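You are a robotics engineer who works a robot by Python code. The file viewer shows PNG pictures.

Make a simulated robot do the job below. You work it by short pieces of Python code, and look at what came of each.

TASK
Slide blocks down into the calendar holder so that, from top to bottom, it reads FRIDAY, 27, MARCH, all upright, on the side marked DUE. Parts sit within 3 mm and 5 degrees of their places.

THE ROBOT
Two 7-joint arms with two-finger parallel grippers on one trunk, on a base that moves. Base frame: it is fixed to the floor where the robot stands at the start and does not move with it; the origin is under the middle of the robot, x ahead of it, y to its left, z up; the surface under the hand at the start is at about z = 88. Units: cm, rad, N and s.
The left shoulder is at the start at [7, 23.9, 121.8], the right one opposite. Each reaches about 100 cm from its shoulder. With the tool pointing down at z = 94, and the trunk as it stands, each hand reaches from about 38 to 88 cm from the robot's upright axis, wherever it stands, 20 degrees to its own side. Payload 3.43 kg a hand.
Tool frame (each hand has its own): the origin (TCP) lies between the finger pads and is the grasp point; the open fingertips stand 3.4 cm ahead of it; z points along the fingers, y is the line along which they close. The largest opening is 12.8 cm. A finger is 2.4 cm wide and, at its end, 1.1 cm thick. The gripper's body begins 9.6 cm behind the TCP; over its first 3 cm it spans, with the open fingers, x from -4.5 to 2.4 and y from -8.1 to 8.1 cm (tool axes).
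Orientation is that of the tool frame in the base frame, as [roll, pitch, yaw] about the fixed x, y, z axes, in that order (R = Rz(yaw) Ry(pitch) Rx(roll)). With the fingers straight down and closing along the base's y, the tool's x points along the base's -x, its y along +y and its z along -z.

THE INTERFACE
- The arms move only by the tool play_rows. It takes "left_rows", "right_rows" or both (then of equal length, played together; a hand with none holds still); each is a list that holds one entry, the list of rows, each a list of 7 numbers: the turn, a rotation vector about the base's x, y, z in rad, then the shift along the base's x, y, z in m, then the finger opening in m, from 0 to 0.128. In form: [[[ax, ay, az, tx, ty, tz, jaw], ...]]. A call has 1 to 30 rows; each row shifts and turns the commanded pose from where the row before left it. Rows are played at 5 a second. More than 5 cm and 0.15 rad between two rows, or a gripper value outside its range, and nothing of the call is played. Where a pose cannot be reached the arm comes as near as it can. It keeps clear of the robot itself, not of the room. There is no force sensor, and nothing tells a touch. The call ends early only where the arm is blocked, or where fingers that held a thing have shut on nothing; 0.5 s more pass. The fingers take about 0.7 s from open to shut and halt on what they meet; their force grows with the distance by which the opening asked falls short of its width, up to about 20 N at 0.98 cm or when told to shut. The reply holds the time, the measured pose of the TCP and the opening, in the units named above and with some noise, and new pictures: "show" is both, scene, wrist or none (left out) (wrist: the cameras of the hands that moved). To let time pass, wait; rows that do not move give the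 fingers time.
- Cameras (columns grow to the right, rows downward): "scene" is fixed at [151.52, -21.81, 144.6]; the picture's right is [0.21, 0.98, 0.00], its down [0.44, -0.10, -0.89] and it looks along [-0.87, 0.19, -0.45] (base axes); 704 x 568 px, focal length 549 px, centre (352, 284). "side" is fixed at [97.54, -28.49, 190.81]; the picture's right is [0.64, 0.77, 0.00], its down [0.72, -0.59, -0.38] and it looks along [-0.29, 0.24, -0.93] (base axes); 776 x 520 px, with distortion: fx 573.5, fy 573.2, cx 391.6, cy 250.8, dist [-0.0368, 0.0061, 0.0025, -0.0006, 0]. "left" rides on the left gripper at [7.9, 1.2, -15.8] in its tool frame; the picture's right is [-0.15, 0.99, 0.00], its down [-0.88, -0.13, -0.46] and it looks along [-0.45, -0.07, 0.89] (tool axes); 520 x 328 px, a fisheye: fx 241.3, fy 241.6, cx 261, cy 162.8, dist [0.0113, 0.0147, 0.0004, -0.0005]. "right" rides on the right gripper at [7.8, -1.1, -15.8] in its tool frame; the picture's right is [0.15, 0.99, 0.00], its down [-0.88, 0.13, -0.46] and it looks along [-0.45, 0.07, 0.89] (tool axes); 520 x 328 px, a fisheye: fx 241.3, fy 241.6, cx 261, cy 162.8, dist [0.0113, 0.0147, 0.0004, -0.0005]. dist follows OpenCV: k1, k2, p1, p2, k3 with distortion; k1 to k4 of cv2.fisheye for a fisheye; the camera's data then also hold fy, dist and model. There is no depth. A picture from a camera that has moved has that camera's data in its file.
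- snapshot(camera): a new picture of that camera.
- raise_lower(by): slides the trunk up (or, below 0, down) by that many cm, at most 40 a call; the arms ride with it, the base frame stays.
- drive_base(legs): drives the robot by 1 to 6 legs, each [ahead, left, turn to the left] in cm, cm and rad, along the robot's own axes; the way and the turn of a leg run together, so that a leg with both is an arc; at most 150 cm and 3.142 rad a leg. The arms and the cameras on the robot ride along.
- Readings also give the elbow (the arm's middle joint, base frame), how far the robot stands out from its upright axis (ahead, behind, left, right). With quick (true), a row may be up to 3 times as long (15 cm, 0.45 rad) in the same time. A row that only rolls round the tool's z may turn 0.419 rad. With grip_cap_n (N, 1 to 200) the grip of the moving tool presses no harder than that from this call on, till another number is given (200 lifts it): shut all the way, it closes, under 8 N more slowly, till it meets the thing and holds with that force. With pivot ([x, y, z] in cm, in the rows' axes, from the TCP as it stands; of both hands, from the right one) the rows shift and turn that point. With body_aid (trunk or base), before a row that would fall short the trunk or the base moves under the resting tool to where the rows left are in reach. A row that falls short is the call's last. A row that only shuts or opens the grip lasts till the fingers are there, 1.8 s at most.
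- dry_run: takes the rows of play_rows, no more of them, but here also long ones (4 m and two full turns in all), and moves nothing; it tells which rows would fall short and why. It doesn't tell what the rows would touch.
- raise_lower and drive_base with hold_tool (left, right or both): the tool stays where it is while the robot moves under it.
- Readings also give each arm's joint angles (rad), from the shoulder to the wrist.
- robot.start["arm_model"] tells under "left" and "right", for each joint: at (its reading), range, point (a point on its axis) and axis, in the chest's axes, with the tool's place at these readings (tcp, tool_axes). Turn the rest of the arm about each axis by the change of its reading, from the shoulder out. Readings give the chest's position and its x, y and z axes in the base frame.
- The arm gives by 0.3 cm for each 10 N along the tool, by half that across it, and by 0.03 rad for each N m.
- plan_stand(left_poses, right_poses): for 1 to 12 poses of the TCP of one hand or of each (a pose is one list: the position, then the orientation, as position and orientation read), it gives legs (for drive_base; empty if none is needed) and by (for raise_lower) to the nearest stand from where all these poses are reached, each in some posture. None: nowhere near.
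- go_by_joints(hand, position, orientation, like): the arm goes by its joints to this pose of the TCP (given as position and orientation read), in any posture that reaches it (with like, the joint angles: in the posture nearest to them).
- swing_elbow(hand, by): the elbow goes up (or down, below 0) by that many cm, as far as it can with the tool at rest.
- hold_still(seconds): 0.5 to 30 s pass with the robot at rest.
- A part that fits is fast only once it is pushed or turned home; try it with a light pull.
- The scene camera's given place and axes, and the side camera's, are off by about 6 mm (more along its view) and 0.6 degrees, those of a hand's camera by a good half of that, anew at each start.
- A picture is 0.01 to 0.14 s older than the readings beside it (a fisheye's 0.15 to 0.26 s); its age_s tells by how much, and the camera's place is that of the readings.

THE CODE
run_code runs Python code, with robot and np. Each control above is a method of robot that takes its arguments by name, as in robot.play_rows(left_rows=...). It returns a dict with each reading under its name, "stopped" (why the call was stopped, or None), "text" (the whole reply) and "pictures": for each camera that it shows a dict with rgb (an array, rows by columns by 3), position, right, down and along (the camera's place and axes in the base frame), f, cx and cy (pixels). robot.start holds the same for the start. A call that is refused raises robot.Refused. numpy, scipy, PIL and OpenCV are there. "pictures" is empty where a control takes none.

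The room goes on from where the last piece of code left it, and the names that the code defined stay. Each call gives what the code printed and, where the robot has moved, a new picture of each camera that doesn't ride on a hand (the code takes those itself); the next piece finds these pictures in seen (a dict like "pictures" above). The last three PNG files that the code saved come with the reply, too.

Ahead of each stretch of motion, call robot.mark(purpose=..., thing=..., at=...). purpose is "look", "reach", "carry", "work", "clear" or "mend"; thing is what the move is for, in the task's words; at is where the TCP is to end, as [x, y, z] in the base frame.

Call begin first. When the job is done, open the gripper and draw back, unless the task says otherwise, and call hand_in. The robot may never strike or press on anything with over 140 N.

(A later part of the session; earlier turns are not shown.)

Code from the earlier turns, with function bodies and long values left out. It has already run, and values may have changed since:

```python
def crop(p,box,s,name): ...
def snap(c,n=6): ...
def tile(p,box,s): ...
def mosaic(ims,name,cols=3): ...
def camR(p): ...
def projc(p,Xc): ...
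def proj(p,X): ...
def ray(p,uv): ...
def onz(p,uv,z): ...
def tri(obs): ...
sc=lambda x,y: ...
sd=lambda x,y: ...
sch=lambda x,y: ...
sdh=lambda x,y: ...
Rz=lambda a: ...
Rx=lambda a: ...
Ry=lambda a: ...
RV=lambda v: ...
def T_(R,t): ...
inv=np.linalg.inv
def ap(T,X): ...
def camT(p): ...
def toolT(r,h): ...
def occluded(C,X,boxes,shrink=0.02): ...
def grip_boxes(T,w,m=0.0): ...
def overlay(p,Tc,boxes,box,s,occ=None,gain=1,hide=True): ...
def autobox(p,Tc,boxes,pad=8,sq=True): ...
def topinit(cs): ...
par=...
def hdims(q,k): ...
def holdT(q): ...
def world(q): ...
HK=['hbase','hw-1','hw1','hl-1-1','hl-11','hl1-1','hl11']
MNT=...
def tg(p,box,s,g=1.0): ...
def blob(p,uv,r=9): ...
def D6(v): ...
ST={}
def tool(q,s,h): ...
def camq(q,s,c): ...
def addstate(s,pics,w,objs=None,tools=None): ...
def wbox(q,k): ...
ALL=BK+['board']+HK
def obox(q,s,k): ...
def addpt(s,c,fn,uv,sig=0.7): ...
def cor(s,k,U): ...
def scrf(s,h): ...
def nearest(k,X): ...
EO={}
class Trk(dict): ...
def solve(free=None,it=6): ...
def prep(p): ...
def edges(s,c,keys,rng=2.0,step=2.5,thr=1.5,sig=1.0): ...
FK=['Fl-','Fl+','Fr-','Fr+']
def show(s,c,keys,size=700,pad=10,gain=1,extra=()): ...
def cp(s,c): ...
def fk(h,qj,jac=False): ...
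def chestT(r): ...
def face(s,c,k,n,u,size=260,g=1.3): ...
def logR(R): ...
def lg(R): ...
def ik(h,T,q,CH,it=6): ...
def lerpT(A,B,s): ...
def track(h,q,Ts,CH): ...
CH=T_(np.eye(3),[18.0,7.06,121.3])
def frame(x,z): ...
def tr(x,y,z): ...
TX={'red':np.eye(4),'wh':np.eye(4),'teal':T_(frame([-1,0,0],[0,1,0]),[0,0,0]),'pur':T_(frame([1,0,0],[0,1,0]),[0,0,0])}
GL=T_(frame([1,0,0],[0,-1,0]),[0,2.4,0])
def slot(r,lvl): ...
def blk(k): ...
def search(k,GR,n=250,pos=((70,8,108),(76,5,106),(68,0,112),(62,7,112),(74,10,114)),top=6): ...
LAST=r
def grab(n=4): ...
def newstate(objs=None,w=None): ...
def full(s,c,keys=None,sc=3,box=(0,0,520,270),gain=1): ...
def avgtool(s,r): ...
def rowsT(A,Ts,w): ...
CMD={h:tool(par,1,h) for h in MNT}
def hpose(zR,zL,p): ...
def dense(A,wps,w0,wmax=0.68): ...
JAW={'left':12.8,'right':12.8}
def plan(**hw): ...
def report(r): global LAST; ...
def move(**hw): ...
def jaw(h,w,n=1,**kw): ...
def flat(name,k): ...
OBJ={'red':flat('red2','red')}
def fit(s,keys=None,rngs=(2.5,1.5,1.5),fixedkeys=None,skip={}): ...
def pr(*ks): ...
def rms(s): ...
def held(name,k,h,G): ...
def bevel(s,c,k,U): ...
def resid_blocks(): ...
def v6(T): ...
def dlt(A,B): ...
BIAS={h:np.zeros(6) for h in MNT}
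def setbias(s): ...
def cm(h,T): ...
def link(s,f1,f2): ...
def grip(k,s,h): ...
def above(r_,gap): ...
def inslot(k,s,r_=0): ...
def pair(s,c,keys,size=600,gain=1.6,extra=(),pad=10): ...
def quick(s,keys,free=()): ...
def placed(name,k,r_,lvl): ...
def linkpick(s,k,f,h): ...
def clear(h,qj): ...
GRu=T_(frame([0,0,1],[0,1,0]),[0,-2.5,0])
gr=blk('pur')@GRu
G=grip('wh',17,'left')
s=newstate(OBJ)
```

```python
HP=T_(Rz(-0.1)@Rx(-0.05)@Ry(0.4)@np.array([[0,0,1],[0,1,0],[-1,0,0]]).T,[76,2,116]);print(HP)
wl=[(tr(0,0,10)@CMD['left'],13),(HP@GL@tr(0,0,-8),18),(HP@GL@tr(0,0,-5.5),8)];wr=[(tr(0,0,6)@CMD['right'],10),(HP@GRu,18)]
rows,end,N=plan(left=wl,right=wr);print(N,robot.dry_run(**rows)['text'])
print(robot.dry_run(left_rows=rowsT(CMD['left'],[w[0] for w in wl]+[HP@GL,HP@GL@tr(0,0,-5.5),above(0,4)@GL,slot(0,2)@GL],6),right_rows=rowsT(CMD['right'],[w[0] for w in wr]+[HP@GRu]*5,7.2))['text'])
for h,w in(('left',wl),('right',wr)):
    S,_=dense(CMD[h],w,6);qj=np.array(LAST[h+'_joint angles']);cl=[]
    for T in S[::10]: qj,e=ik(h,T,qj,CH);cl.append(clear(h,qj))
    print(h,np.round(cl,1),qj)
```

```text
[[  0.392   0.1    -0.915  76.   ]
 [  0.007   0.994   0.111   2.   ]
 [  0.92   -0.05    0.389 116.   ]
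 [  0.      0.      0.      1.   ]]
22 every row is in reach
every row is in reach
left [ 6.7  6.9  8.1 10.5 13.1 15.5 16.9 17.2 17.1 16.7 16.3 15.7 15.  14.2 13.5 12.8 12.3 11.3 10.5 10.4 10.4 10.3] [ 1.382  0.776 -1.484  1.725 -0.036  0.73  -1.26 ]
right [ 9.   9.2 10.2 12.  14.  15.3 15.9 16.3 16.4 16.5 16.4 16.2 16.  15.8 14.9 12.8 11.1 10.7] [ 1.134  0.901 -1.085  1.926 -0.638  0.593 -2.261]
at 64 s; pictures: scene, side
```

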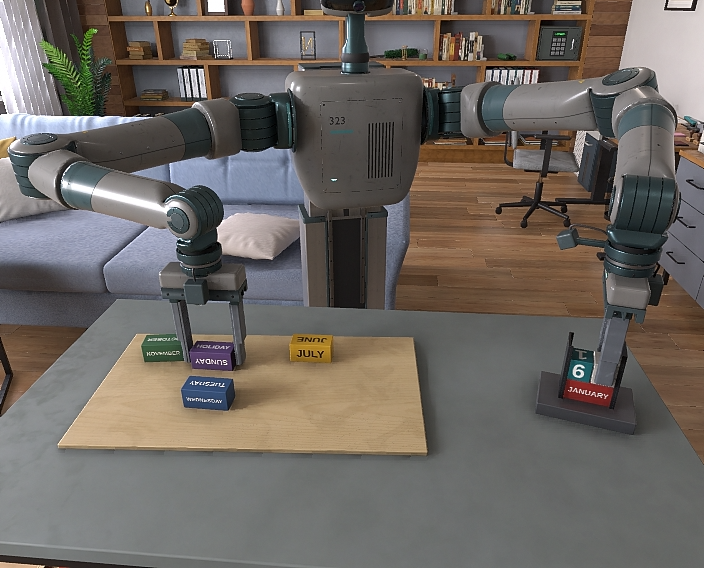

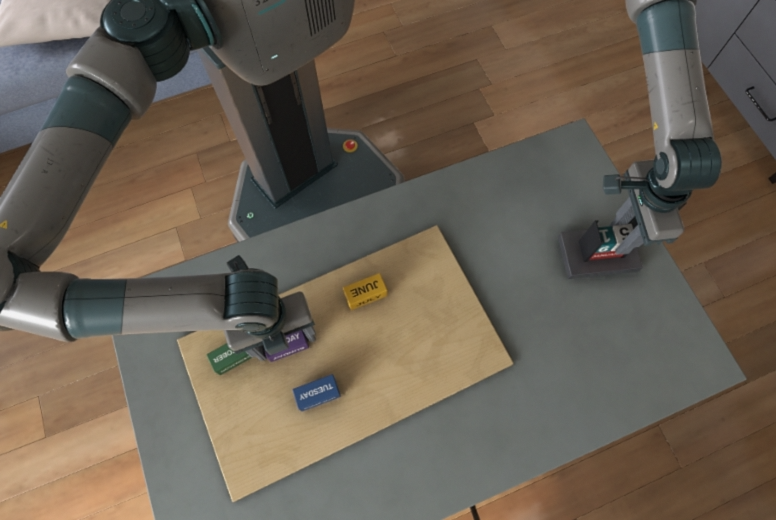

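```python
robot.mark(purpose='clear',thing='2 block',at=CMD['left'][:3,3].round(1).tolist())
r=robot.play_rows(left_rows=[[[0]*6+[0.06]]],right_rows=[[[0]*7]]);JAW.update(left=6.0,right=0);report(r)
assert r['left_width']>5.5 and 6.8<r['right_width']<7.4
OBJ['wh']=placed('whP','wh',-1.85,1);OBJ['pur']=held('purR','pur','right',GRu);linkpick(17,'pur',OBJ['pur'],'right');solve(free=['purR'])
robot.mark(purpose='carry',thing='FRIDAY block',at=(HP@GRu)[:3,3].round(1).tolist())
r=move(left=wl,right=wr)
s=newstate(OBJ);avgtool(s,LAST)
mosaic([full(s,c,gain=1.3) for c in MNT],'a.png',1)
```

```text
t 65.1 stopped None chest [17.56, 6.94, 121.66]
left pos [92.85 29.61 98.02] err [0.024 0.017 0.204] [-0.002  0.003  0.004] w 5.99 q [1.803, 0.428, -2.066, 1.143, -1.211, 1.304, -1.531] elb [63.55, 45.96, 129.62]
right pos [ 68.38 -28.39  93.02] err [-0.11 -0.07 -0.04] [ 0.004 -0.001  0.002] w 7.16 q [1.491, 1.114, -1.609, 2.063, -1.658, 1.482, -1.873] elb [46.16, -53.86, 119.69]
rows 22
t 70.6 stopped None chest [17.53, 6.89, 121.75]
left pos [ 76.65   9.9  115.66] err [-0.138  0.049  0.055] [ 0.002  0.004 -0.005] w 5.99 q [1.403, 0.782, -1.506, 1.73, -0.016, 0.733, -1.276] elb [56.42, 58.82, 116.92]
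right pos [ 75.58  -0.55 116.17] err [-0.171 -0.066  0.045] [-0.002  0.007  0.001] w 7.16 q [1.143, 0.904, -1.089, 1.934, -0.639, 0.588, -2.255] elb [50.77, -48.89, 110.85]
at 71 s; pictures: scene, side, a.png
```

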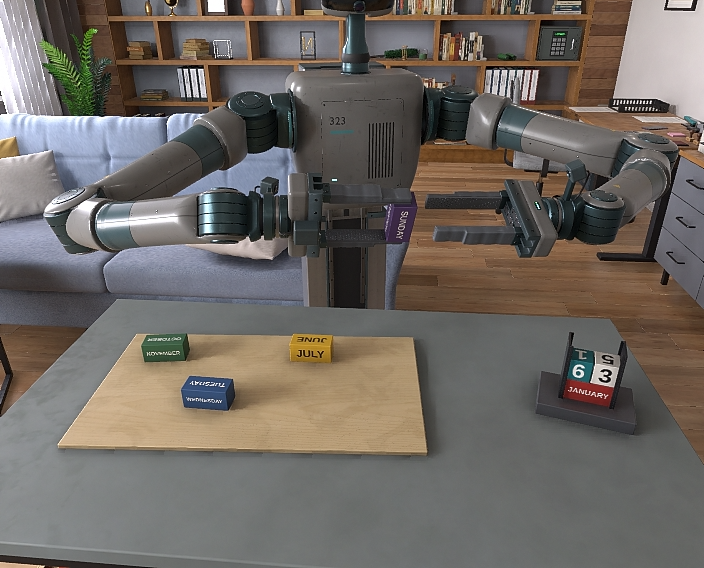

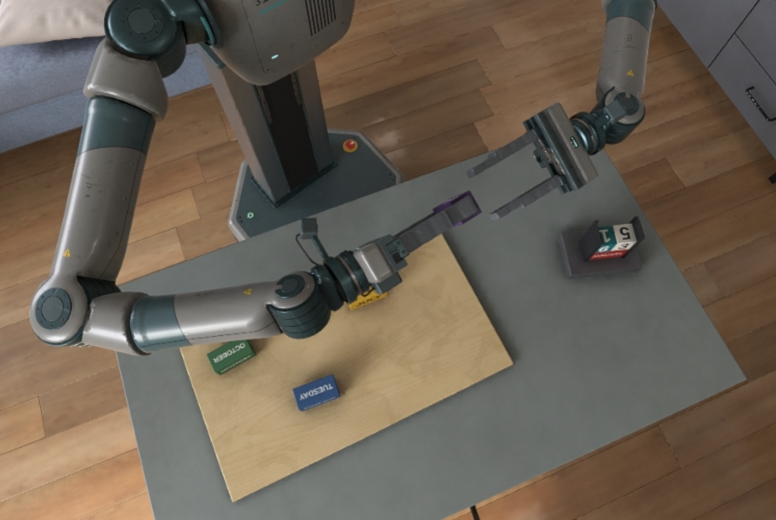

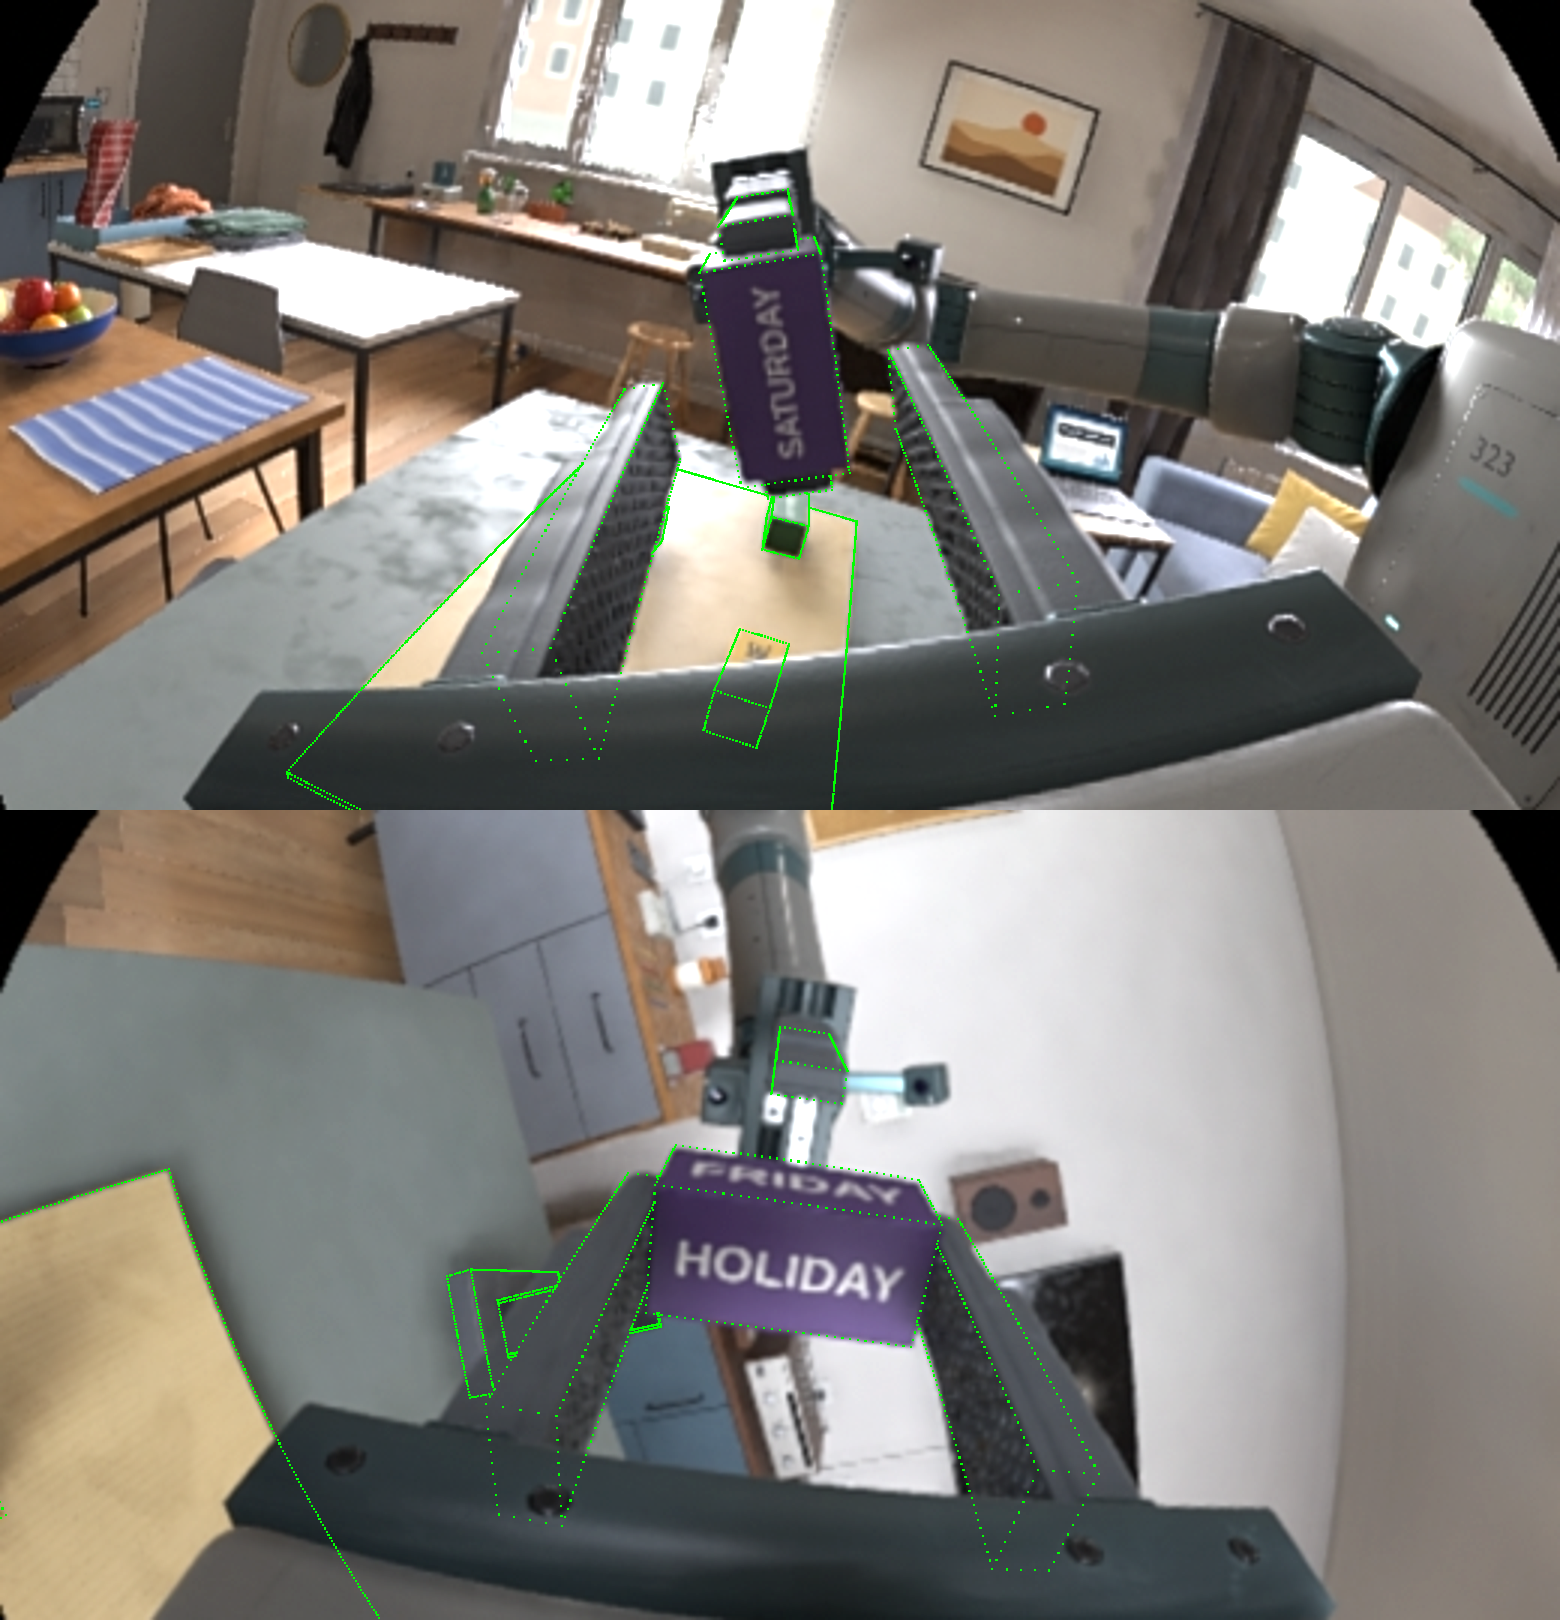

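```python
fit(19,fixedkeys=FK+['teal','wh','red','pur','grn'],skip={'right':HK+['teal','wh','red']},rngs=(2.5,1.5));rms(19);setbias(19);print(BIAS);pr('purR','whP','tealP','redP')
g=obox(par,19,'pur')[0]@TX['pur']@GL;e=v6(inv(g)@tool(par,19,'left'));print(e);assert abs(e[:2]).max()<0.4
robot.mark(purpose='reach',thing='FRIDAY block',at=g[:3,3].round(1).tolist())
r=move(left=[(cm('left',g),6)])
assert not r['stopped'] and np.abs(dlt(toolT(r,'left'),CMD['left'])[:3]).max()<0.35
r=jaw('left',0)
s=newstate(OBJ);avgtool(s,LAST)
OBJ['pur']=held('purL','pur','left',GL);link(s,ST[s]['objs']['pur'],OBJ['pur'])
fit(s,fixedkeys=FK+['pur'],skip={'right':HK+['teal','wh','red']},rngs=(2,1.5));pr('purL','purR');setbias(s);print(s,BIAS)
mosaic(pair(s,'left',['pur'],extra=FK,pad=20,gain=1.5,size=550)+pair(s,'right',['pur'],extra=FK,pad=20,gain=1.3,size=550),'a.png',2)
```

```text
(np.float64(1683.7), 15703)
(np.float64(1614.3), 15664)
left pur 77 0.37 | left grn 10 0.22 | left board 26 0.11 | left Fl- 25 0.24 | left Fl+ 23 0.46 | left Fr+ 8 0.16 | right pur 68 0.38 | right board 12 0.34 | right Fl+ 7 0.77 | right Fr- 12 0.47 | right Fr+ 11 0.57 | scene Fl- 27 0.22 | scene Fl+ 26 0.32 | scene Fr- 19 0.01 | scene Fr+ 16 0.22 | scene teal 25 0.26 | scene wh 31 0.29 | scene red 28 0.32 | scene pur 40 0.55 | scene grn 66 0.34 | side Fl- 25 0.07 | side Fl+ 27 0.29 | side Fr+ 25 0.4 | side teal 22 0.29 | side wh 27 0.23 | side red 8 0.14 | side pur 43 0.35 | side grn 39 0.19 | 
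{'left': array([-0.057,  0.059,  0.102,  0.002,  0.004, -0.005]), 'right': array([-0.15 , -0.119,  0.102, -0.001,  0.005,  0.001])}
purR [-0.086  0.003  0.116 -0.001  0.005 -0.001] [0.017 0.02  0.037 0.004 0.004 0.003]
whP [ 0.057  0.082 -0.01   0.007  0.001 -0.005] [0.045 0.068 0.069 0.016 0.02  0.016]
tealP [-0.018  0.056 -0.077  0.005 -0.009 -0.   ] [0.023 0.027 0.021 0.009 0.009 0.013]
redP [ 0.034  0.071 -0.048  0.018  0.006  0.003] [0.038 0.034 0.038 0.008 0.015 0.012]
[ 0.049 -0.029 -5.57  -0.01  -0.004 -0.001]
rows 8
t 72.5 stopped None chest [17.54, 6.87, 121.75]
left pos [ 76.02   4.35 116.02] err [-0.2    0.035  0.177] [ 0.003  0.005 -0.006] w 5.99 q [1.4, 0.693, -1.497, 1.761, -0.035, 0.604, -1.258] elb [59.14, 55.66, 115.88]
right pos [ 75.58  -0.57 116.17] err [-0.171 -0.086  0.045] [-0.     0.007 -0.   ] w 7.16 q [1.143, 0.904, -1.089, 1.934, -0.639, 0.588, -2.255] elb [50.77, -48.89, 110.85]
t 73.6 stopped None chest [17.54, 6.87, 121.75]
left pos [ 76.15   4.41 115.98] err [-0.07   0.095  0.137] [ 0.002 -0.001  0.   ] w 3.54 q [1.396, 0.693, -1.494, 1.763, -0.038, 0.597, -1.264] elb [58.65, 56.13, 115.77]
right pos [ 75.61  -0.58 116.15] err [-0.141 -0.096  0.025] [-0.     0.005 -0.   ] w 7.16 q [1.141, 0.904, -1.089, 1.934, -0.641, 0.588, -2.258] elb [50.77, -48.89, 110.85]
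(np.float64(1695.7), 16149)
(np.float64(1681.0), 16151)
purL [-0.02  -0.005  0.038 -0.    -0.004 -0.002] [0.027 0.02  0.05  0.004 0.005 0.003]
purR [-0.084  0.008  0.099 -0.002  0.006 -0.001] [0.014 0.015 0.032 0.003 0.003 0.002]
20 {'left': array([-0.05 ,  0.057,  0.1  ,  0.001, -0.001, -0.001]), 'right': array([-0.137, -0.144,  0.075, -0.001,  0.004,  0.001])}
at 74 s; pictures: scene, side, a.png
```

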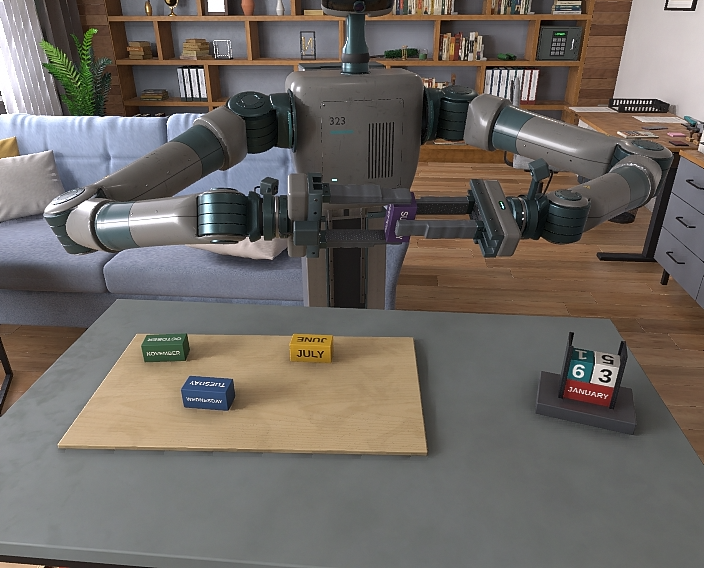

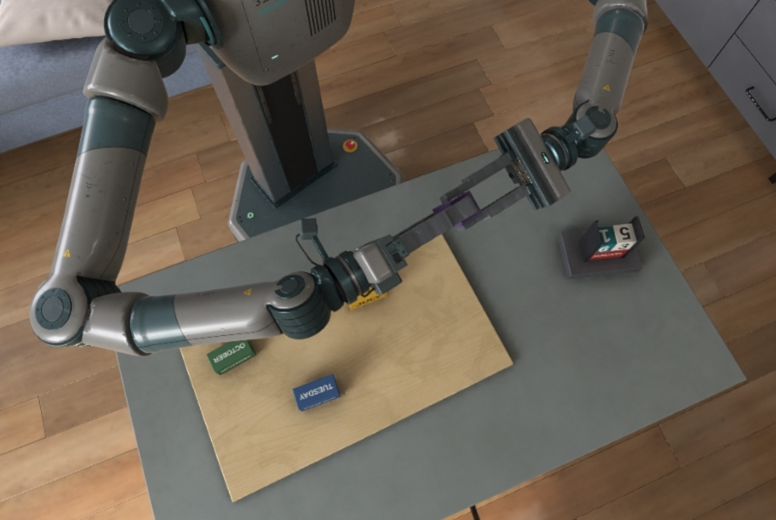

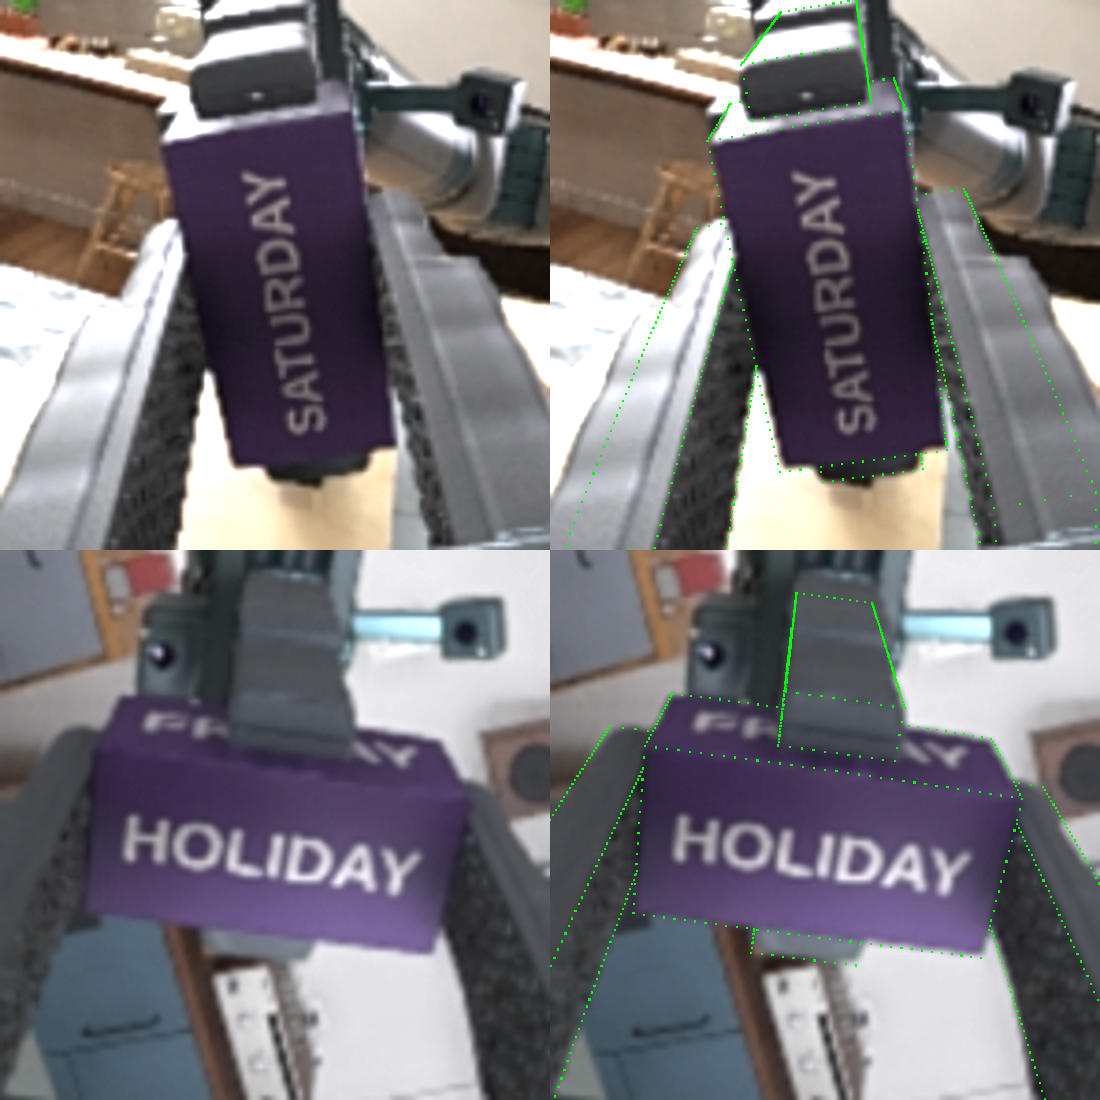

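```python
robot.mark(purpose='clear',thing='FRIDAY block',at=CMD['right'][:3,3].round(1).tolist())
r=jaw('right',10.0)
G=grip('pur',20,'left');BIAS['left']=np.array([-0.04,-0.03,0.12,0.003,0,0])
robot.mark(purpose='carry',thing='FRIDAY block',at=(slot(0,2)@G)[:3,3].round(1).tolist())
r=move(left=[(CMD['left']@tr(0,0,-6),10),(cm('left',above(0,5.0)@G),18),(cm('left',above(0,0.9)@tr(0,0,-0.03)@G),6)])
s=newstate(OBJ);avgtool(s,LAST)
fit(s,keys=['pur','board']+HK+FK,fixedkeys=FK+['pur']+HK,skip={'right':HK},rngs=(2,1.5));rms(s);setbias(s);print(s,BIAS);pr('purL')
print('r,u,n',inslot('pur',s))
mosaic(pair(s,'left',['hw-1'],extra=HK+['pur'],pad=14,gain=2,size=700)+pair(s,'scene',['pur'],extra=HK,size=700),'a.png',2)
```

```text
t 74.2 stopped None chest [17.54, 6.87, 121.75]
left pos [ 76.15   4.41 115.96] err [-0.07   0.095  0.117] [0.004 0.003 0.   ] w 3.54 q [1.398, 0.693, -1.496, 1.765, -0.038, 0.597, -1.26] elb [58.65, 56.13, 115.77]
right pos [ 75.68  -0.61 116.23] err [-0.071 -0.126  0.105] [-0.     0.007 -0.   ] w 9.96 q [1.141, 0.904, -1.087, 1.932, -0.639, 0.59, -2.257] elb [50.77, -48.89, 110.85]
rows 23
t 79.4 stopped None chest [17.58, 6.85, 121.8]
left pos [ 91.84  28.32 104.64] err [-0.097  0.069  0.019] [-0.002 -0.001 -0.   ] w 3.53 q [1.902, 0.422, -2.056, 1.168, -1.147, 1.382, -1.52] elb [62.56, 45.63, 133.3]
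right pos [ 75.66  -0.56 116.24] err [-0.091 -0.076  0.115] [-0.     0.005 -0.   ] w 9.96 q [1.141, 0.904, -1.089, 1.936, -0.641, 0.586, -2.257] elb [50.77, -48.89, 110.85]
(np.float64(1772.6), 16874)
(np.float64(1756.0), 16864)
left pur 71 0.56 | left hbase 54 0.19 | left hl-1-1 4 0.27 | left Fl- 12 0.18 | left Fl+ 13 0.38 | right pur 19 0.22 | right board 12 0.06 | right Fl- 17 0.23 | right Fl+ 13 0.18 | right Fr- 17 0.37 | right Fr+ 20 0.17 | scene Fl- 25 0.11 | scene Fr- 27 0.06 | scene Fr+ 23 0.15 | scene pur 56 0.28 | scene hbase 72 0.19 | scene hw-1 4 0.45 | scene hl-1-1 36 0.11 | scene hl-11 6 0.14 | scene hl1-1 39 0.04 | side Fl- 13 0.09 | side Fl+ 5 0.23 | side Fr+ 26 0.45 | side pur 28 0.36 | side hbase 54 0.4 | side hw-1 7 0.25 | side hl-1-1 7 0.36 | side hl-11 10 0.1 | side hl1-1 11 0.17 | 
21 {'left': array([-0.054,  0.006,  0.026, -0.003, -0.   , -0.001]), 'right': array([-0.133, -0.078,  0.024, -0.001,  0.004,  0.001])}
purL [-0.043 -0.001  0.064  0.     0.004 -0.003] [0.018 0.013 0.038 0.004 0.004 0.003]
r,u,n [-0.035  0.774 -0.002  0.004 -0.     0.012]
at 79 s; pictures: scene, side, a.png
```

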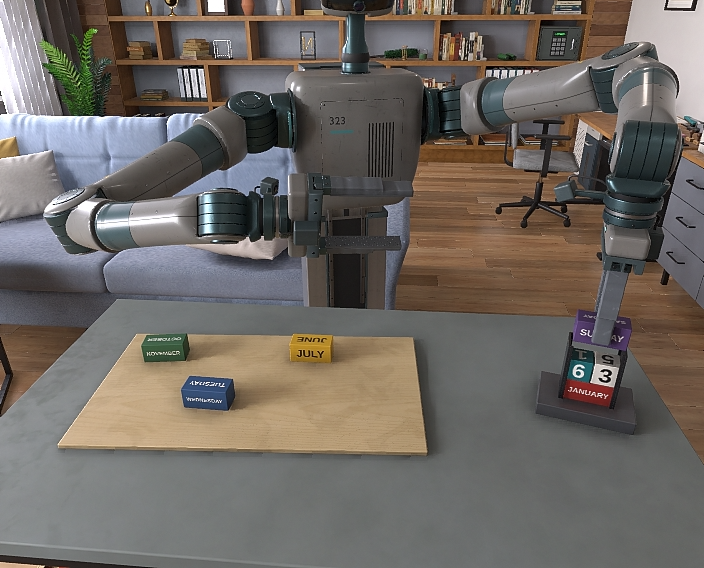

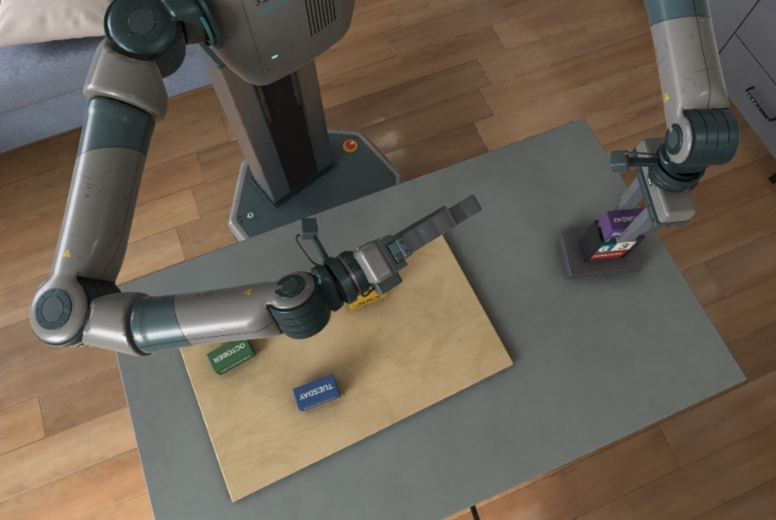

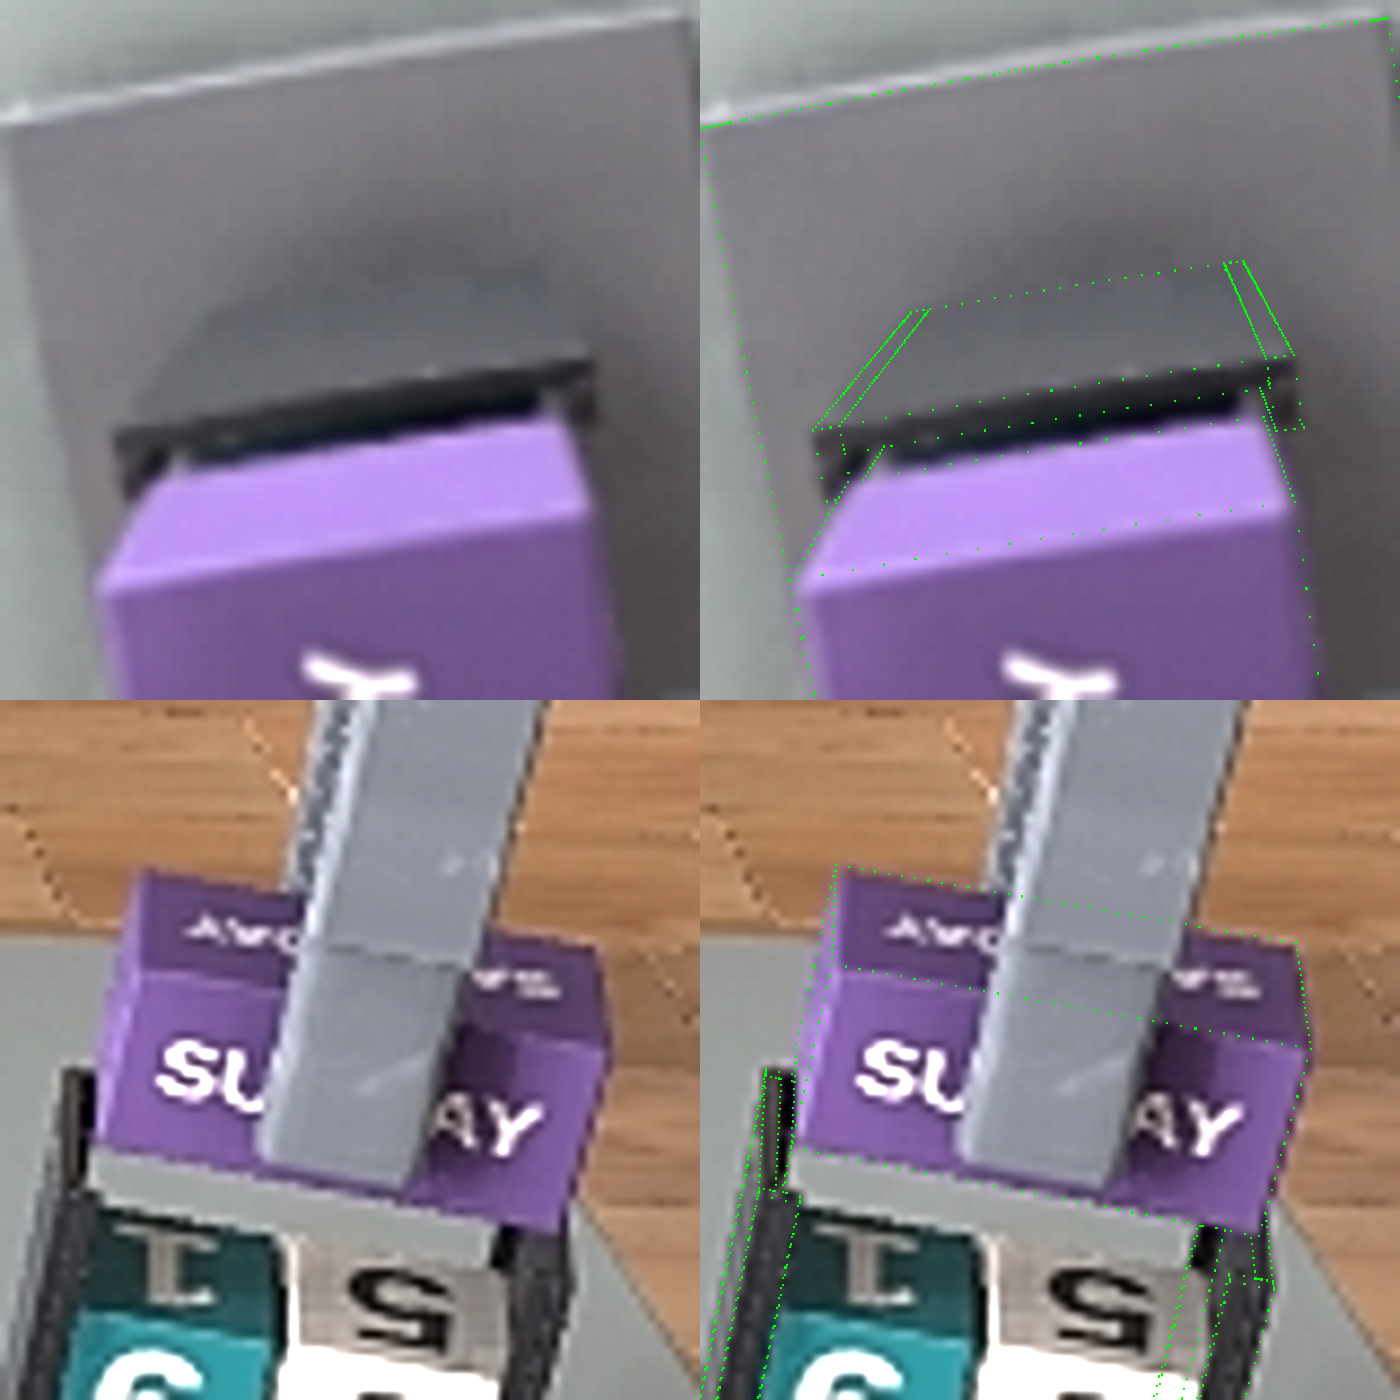

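```python
G=grip('pur',21,'left');OFF=tr(-0.03,0,-0.03)@T_(Rz(0.005),[0,0,0])
r=move(left=[(cm('left',above(0,0.4)@OFF@G),2.0),(cm('left',slot(0,2)@tr(0,0.06,0)@OFF@G),2.3)])
s=newstate(OBJ);avgtool(s,LAST);quick(s,['pur'])
print('r,u,n',v6(inv(slot(0,2))@obox(par,s,'pur')[0]@TX['pur']));rms(s)
mosaic(pair(s,'left',['pur'],extra=HK,pad=20,gain=1.8,size=600)+pair(s,'scene',['wh','teal','red','pur']+HK,size=600,gain=1.3),'a.png',2)
```

```text
rows 10
t 81.5 stopped None chest [17.64, 6.91, 121.72]
left pos [ 91.91  28.15 101.71] err [-0.046 -0.06   0.134] [-0.003 -0.    -0.003] w 3.53 q [1.874, 0.417, -2.089, 1.182, -1.157, 1.33, -1.51] elb [63.16, 45.75, 132.1]
right pos [ 75.68  -0.56 116.23] err [-0.071 -0.076  0.105] [-0.     0.005 -0.   ] w 9.96 q [1.14, 0.902, -1.089, 1.936, -0.641, 0.586, -2.258] elb [50.77, -48.89, 110.85]
r,u,n [-0.021  0.117 -0.006 -0.001 -0.001  0.004]
scene pur 39 0.39 | scene hbase 72 0.19 | scene hw-1 5 0.21 | scene hl-1-1 38 0.11 | scene hl-11 4 0.13 | scene hl1-1 40 0.04 | scene Fl- 25 0.33 | side pur 14 0.66 | side hbase 53 0.35 | side hw-1 12 0.19 | side hl-1-1 8 0.25 | side hl-11 9 0.07 | side hl1-1 9 0.2 | side Fl- 12 0.12 | left pur 43 0.58 | left hbase 28 0.3 | left hw-1 19 0.15 | left hl-1-1 6 0.14 | left hl-11 4 0.28 | left Fl- 13 0.19 | left Fl+ 15 0.27 | right pur 11 0.23 | right hbase 4 0.16 | right hw-1 5 0.2 | right hl-1-1 9 0.45 | right hl1-1 5 0.13 | right board 12 0.08 |
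at 81 s; pictures: scene, side, a.png
```

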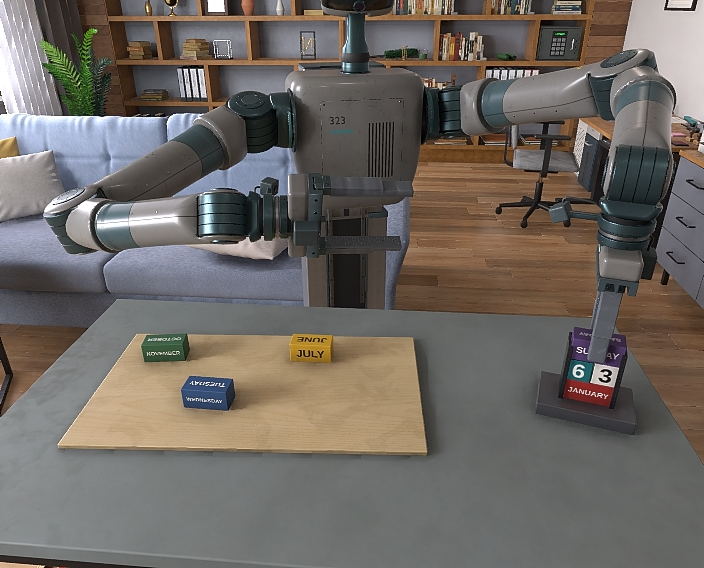

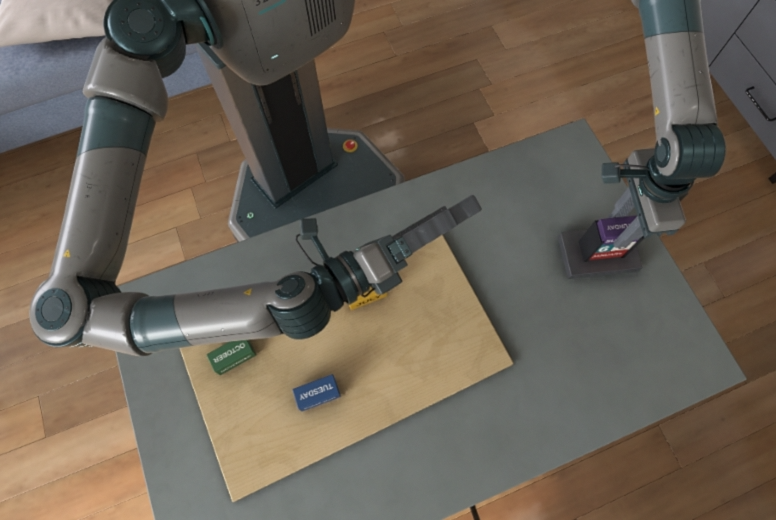

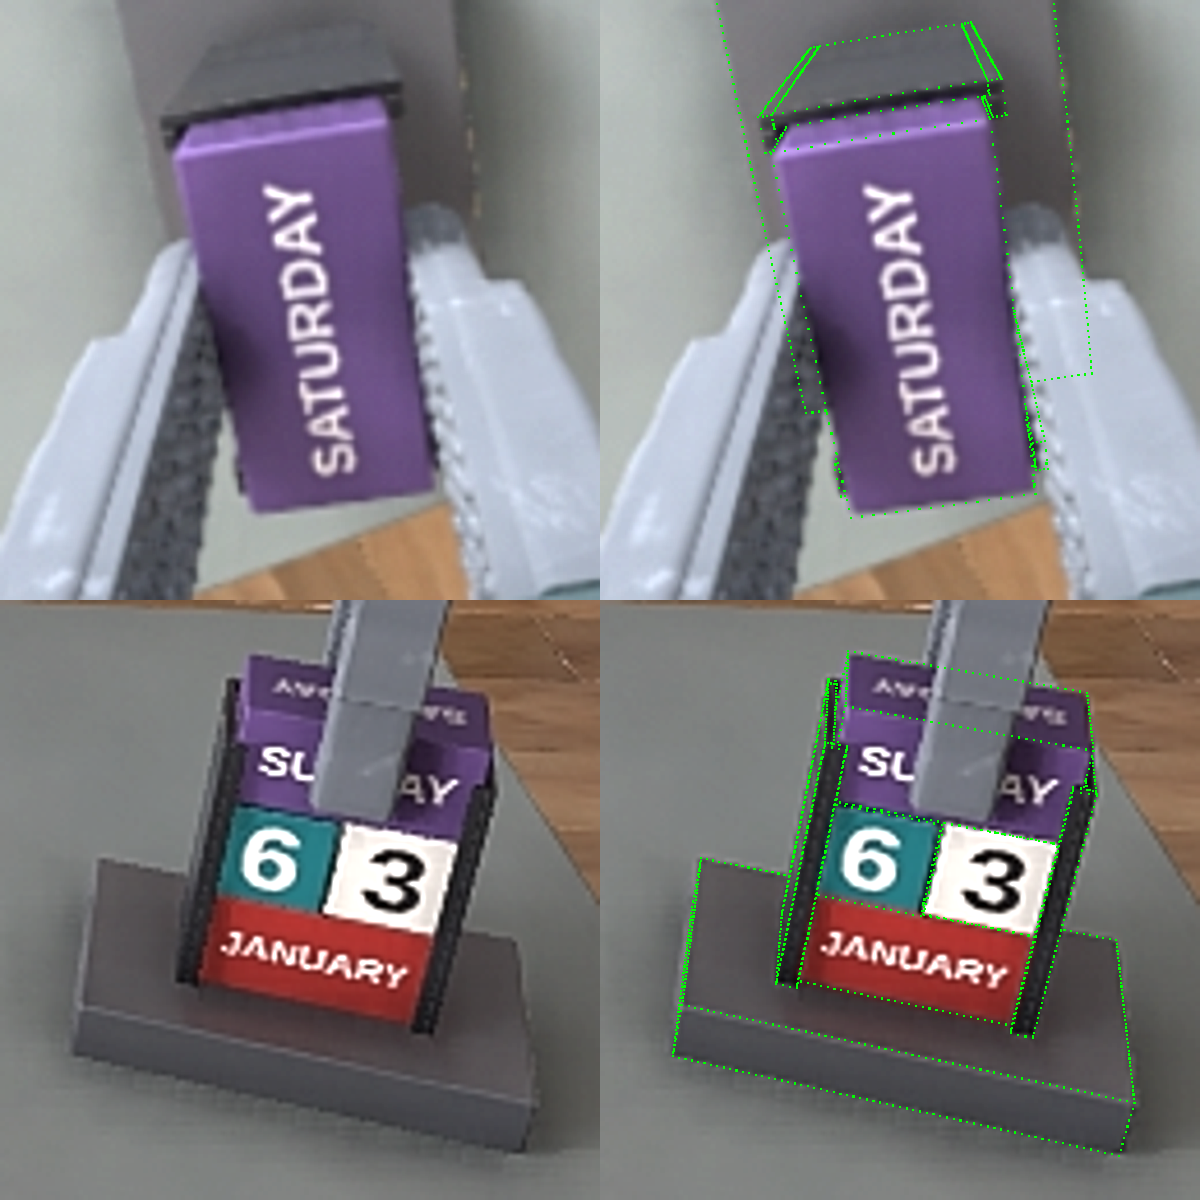

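```python
nH=holdT(par)[:3,1];E=tr(*(nH*22+[0,0,6]))@CMD['left']
robot.mark(purpose='clear',thing='FRIDAY block',at=E[:3,3].round(1).tolist())
r=jaw('left',7.0);assert r['left_width']>6.5
OBJ['pur']=placed('purP','pur',0,2)
r=move(left=[(tr(0,0,6.5)@CMD['left'],9),(E,16)])
s=newstate(OBJ);avgtool(s,LAST)
fit(s,fixedkeys=ALL,skip={'right':HK+['teal','wh','red'],'side':['yel','board']},rngs=(2.5,1.5));rms(s)
for k,r_,l in[('pur',0,2),('wh',-1.8,1),('teal',1.8,1),('red',0,0)]:
    e=v6(inv(slot(r_,l))@obox(par,s,k)[0]@TX[k]);print(k,'mm',(e[:3]*10).round(1),'deg',np.degrees(e[3:]).round(1))
im=pair(s,'left',HK+['pur'],size=800,gain=1.7,pad=15)
mosaic([i.rotate(-90) for i in im],'a.png',2)
```

```text
t 82.0 stopped None chest [17.63, 6.9, 121.72]
left pos [ 91.81  28.23 101.71] err [-0.146  0.02   0.134] [-0.002  0.001 -0.003] w 7.01 q [1.874, 0.417, -2.089, 1.183, -1.157, 1.33, -1.508] elb [63.16, 45.75, 132.1]
right pos [ 75.66  -0.56 116.24] err [-0.091 -0.076  0.115] [-0.     0.005 -0.   ] w 9.96 q [1.14, 0.902, -1.089, 1.936, -0.641, 0.586, -2.258] elb [50.77, -48.89, 110.85]
rows 14
t 85.9 stopped None chest [17.53, 6.94, 121.83]
left pos [ 73.37  40.07 107.69] err [-0.172 -0.178  0.114] [-0.002  0.001 -0.003] w 7.01 q [2.189, 0.902, -2.168, 1.888, -1.246, 1.377, -1.309] elb [48.4, 63.01, 136.77]
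right pos [ 75.63  -0.55 116.23] err [-0.121 -0.066  0.105] [-0.     0.005 -0.   ] w 9.96 q [1.138, 0.902, -1.089, 1.932, -0.641, 0.588, -2.262] elb [50.77, -48.89, 110.85]
(np.float64(1993.6), 18659)
(np.float64(1923.6), 18651)
left red 33 0.14 | left pur 71 0.33 | left wh 18 0.29 | left teal 15 0.22 | left hbase 67 0.16 | left hw-1 4 0.83 | left hl-1-1 12 0.28 | left hl-11 30 0.09 | left hl11 30 0.3 | left Fl- 26 0.12 | left Fl+ 25 0.08 | right pur 13 0.16 | right board 12 0.05 | right Fl- 18 0.25 | right Fl+ 16 0.25 | right Fr- 16 0.36 | right Fr+ 24 0.3 | scene red 28 0.31 | scene pur 65 0.28 | scene wh 24 0.23 | scene teal 21 0.19 | scene grn 66 0.35 | scene blu 75 0.37 | scene yel 59 0.33 | scene board 69 0.16 | scene hbase 72 0.16 | scene hw-1 4 0.39 | scene hl-1-1 37 0.1 | scene hl1-1 40 0.04 | side red 9 0.19 | side pur 35 0.33 | side wh 13 0.2 | side teal 11 0.75 | side grn 39 0.2 | side blu 46 0.19 | side hbase 60 0.44 | side hw-1 11 0.21 | side hl-1-1 8 0.26 | side hl-11 9 0.08 | side hl1-1 12 0.21 | 
pur mm [-0.5  0.7 -0.3] deg [0.  0.4 0. ]
wh mm [ 0.1  0.9 -0.1] deg [ 0.1  0.1 -0.2]
teal mm [ 0.4  0.4 -0.6] deg [ 0.1 -0.5 -0.3]
red mm [ 0.4  0.6 -0.3] deg [0.9 0.3 0.1]
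at 86 s; pictures: scene, side, a.png
```

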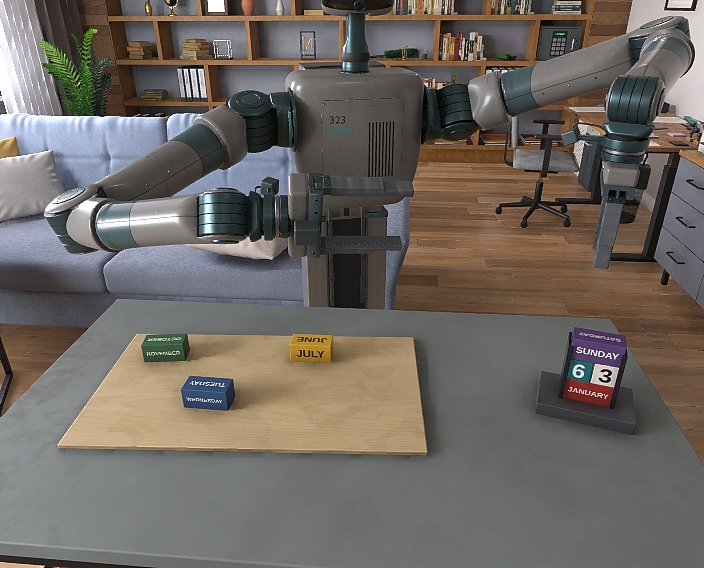

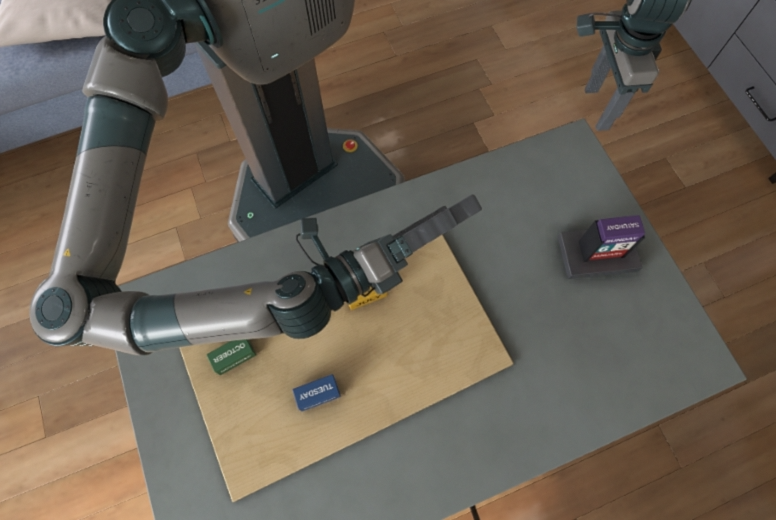

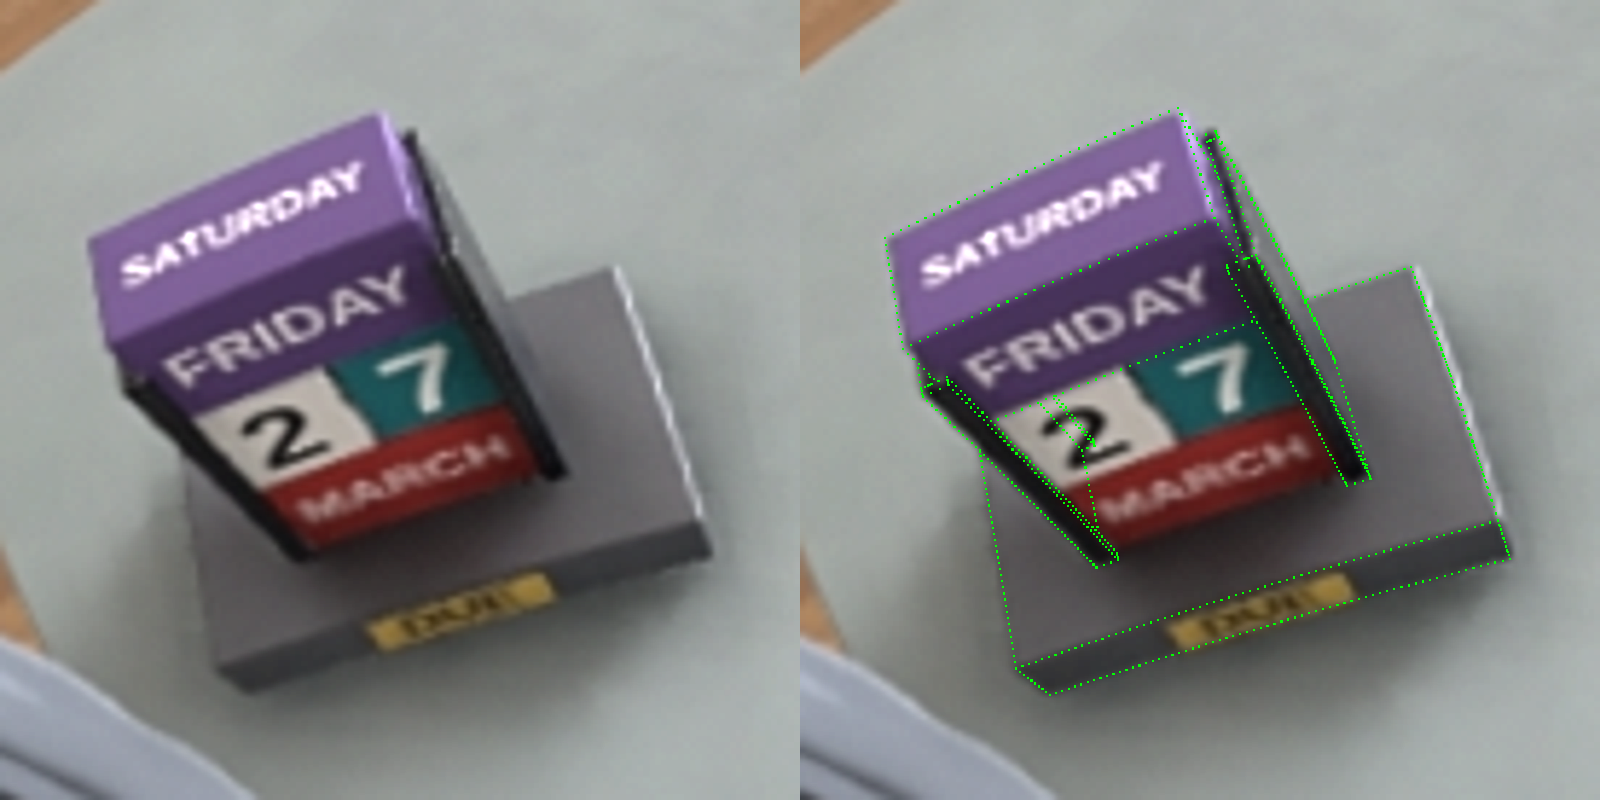

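Request:
hand_in()

```text
Handed in.
```

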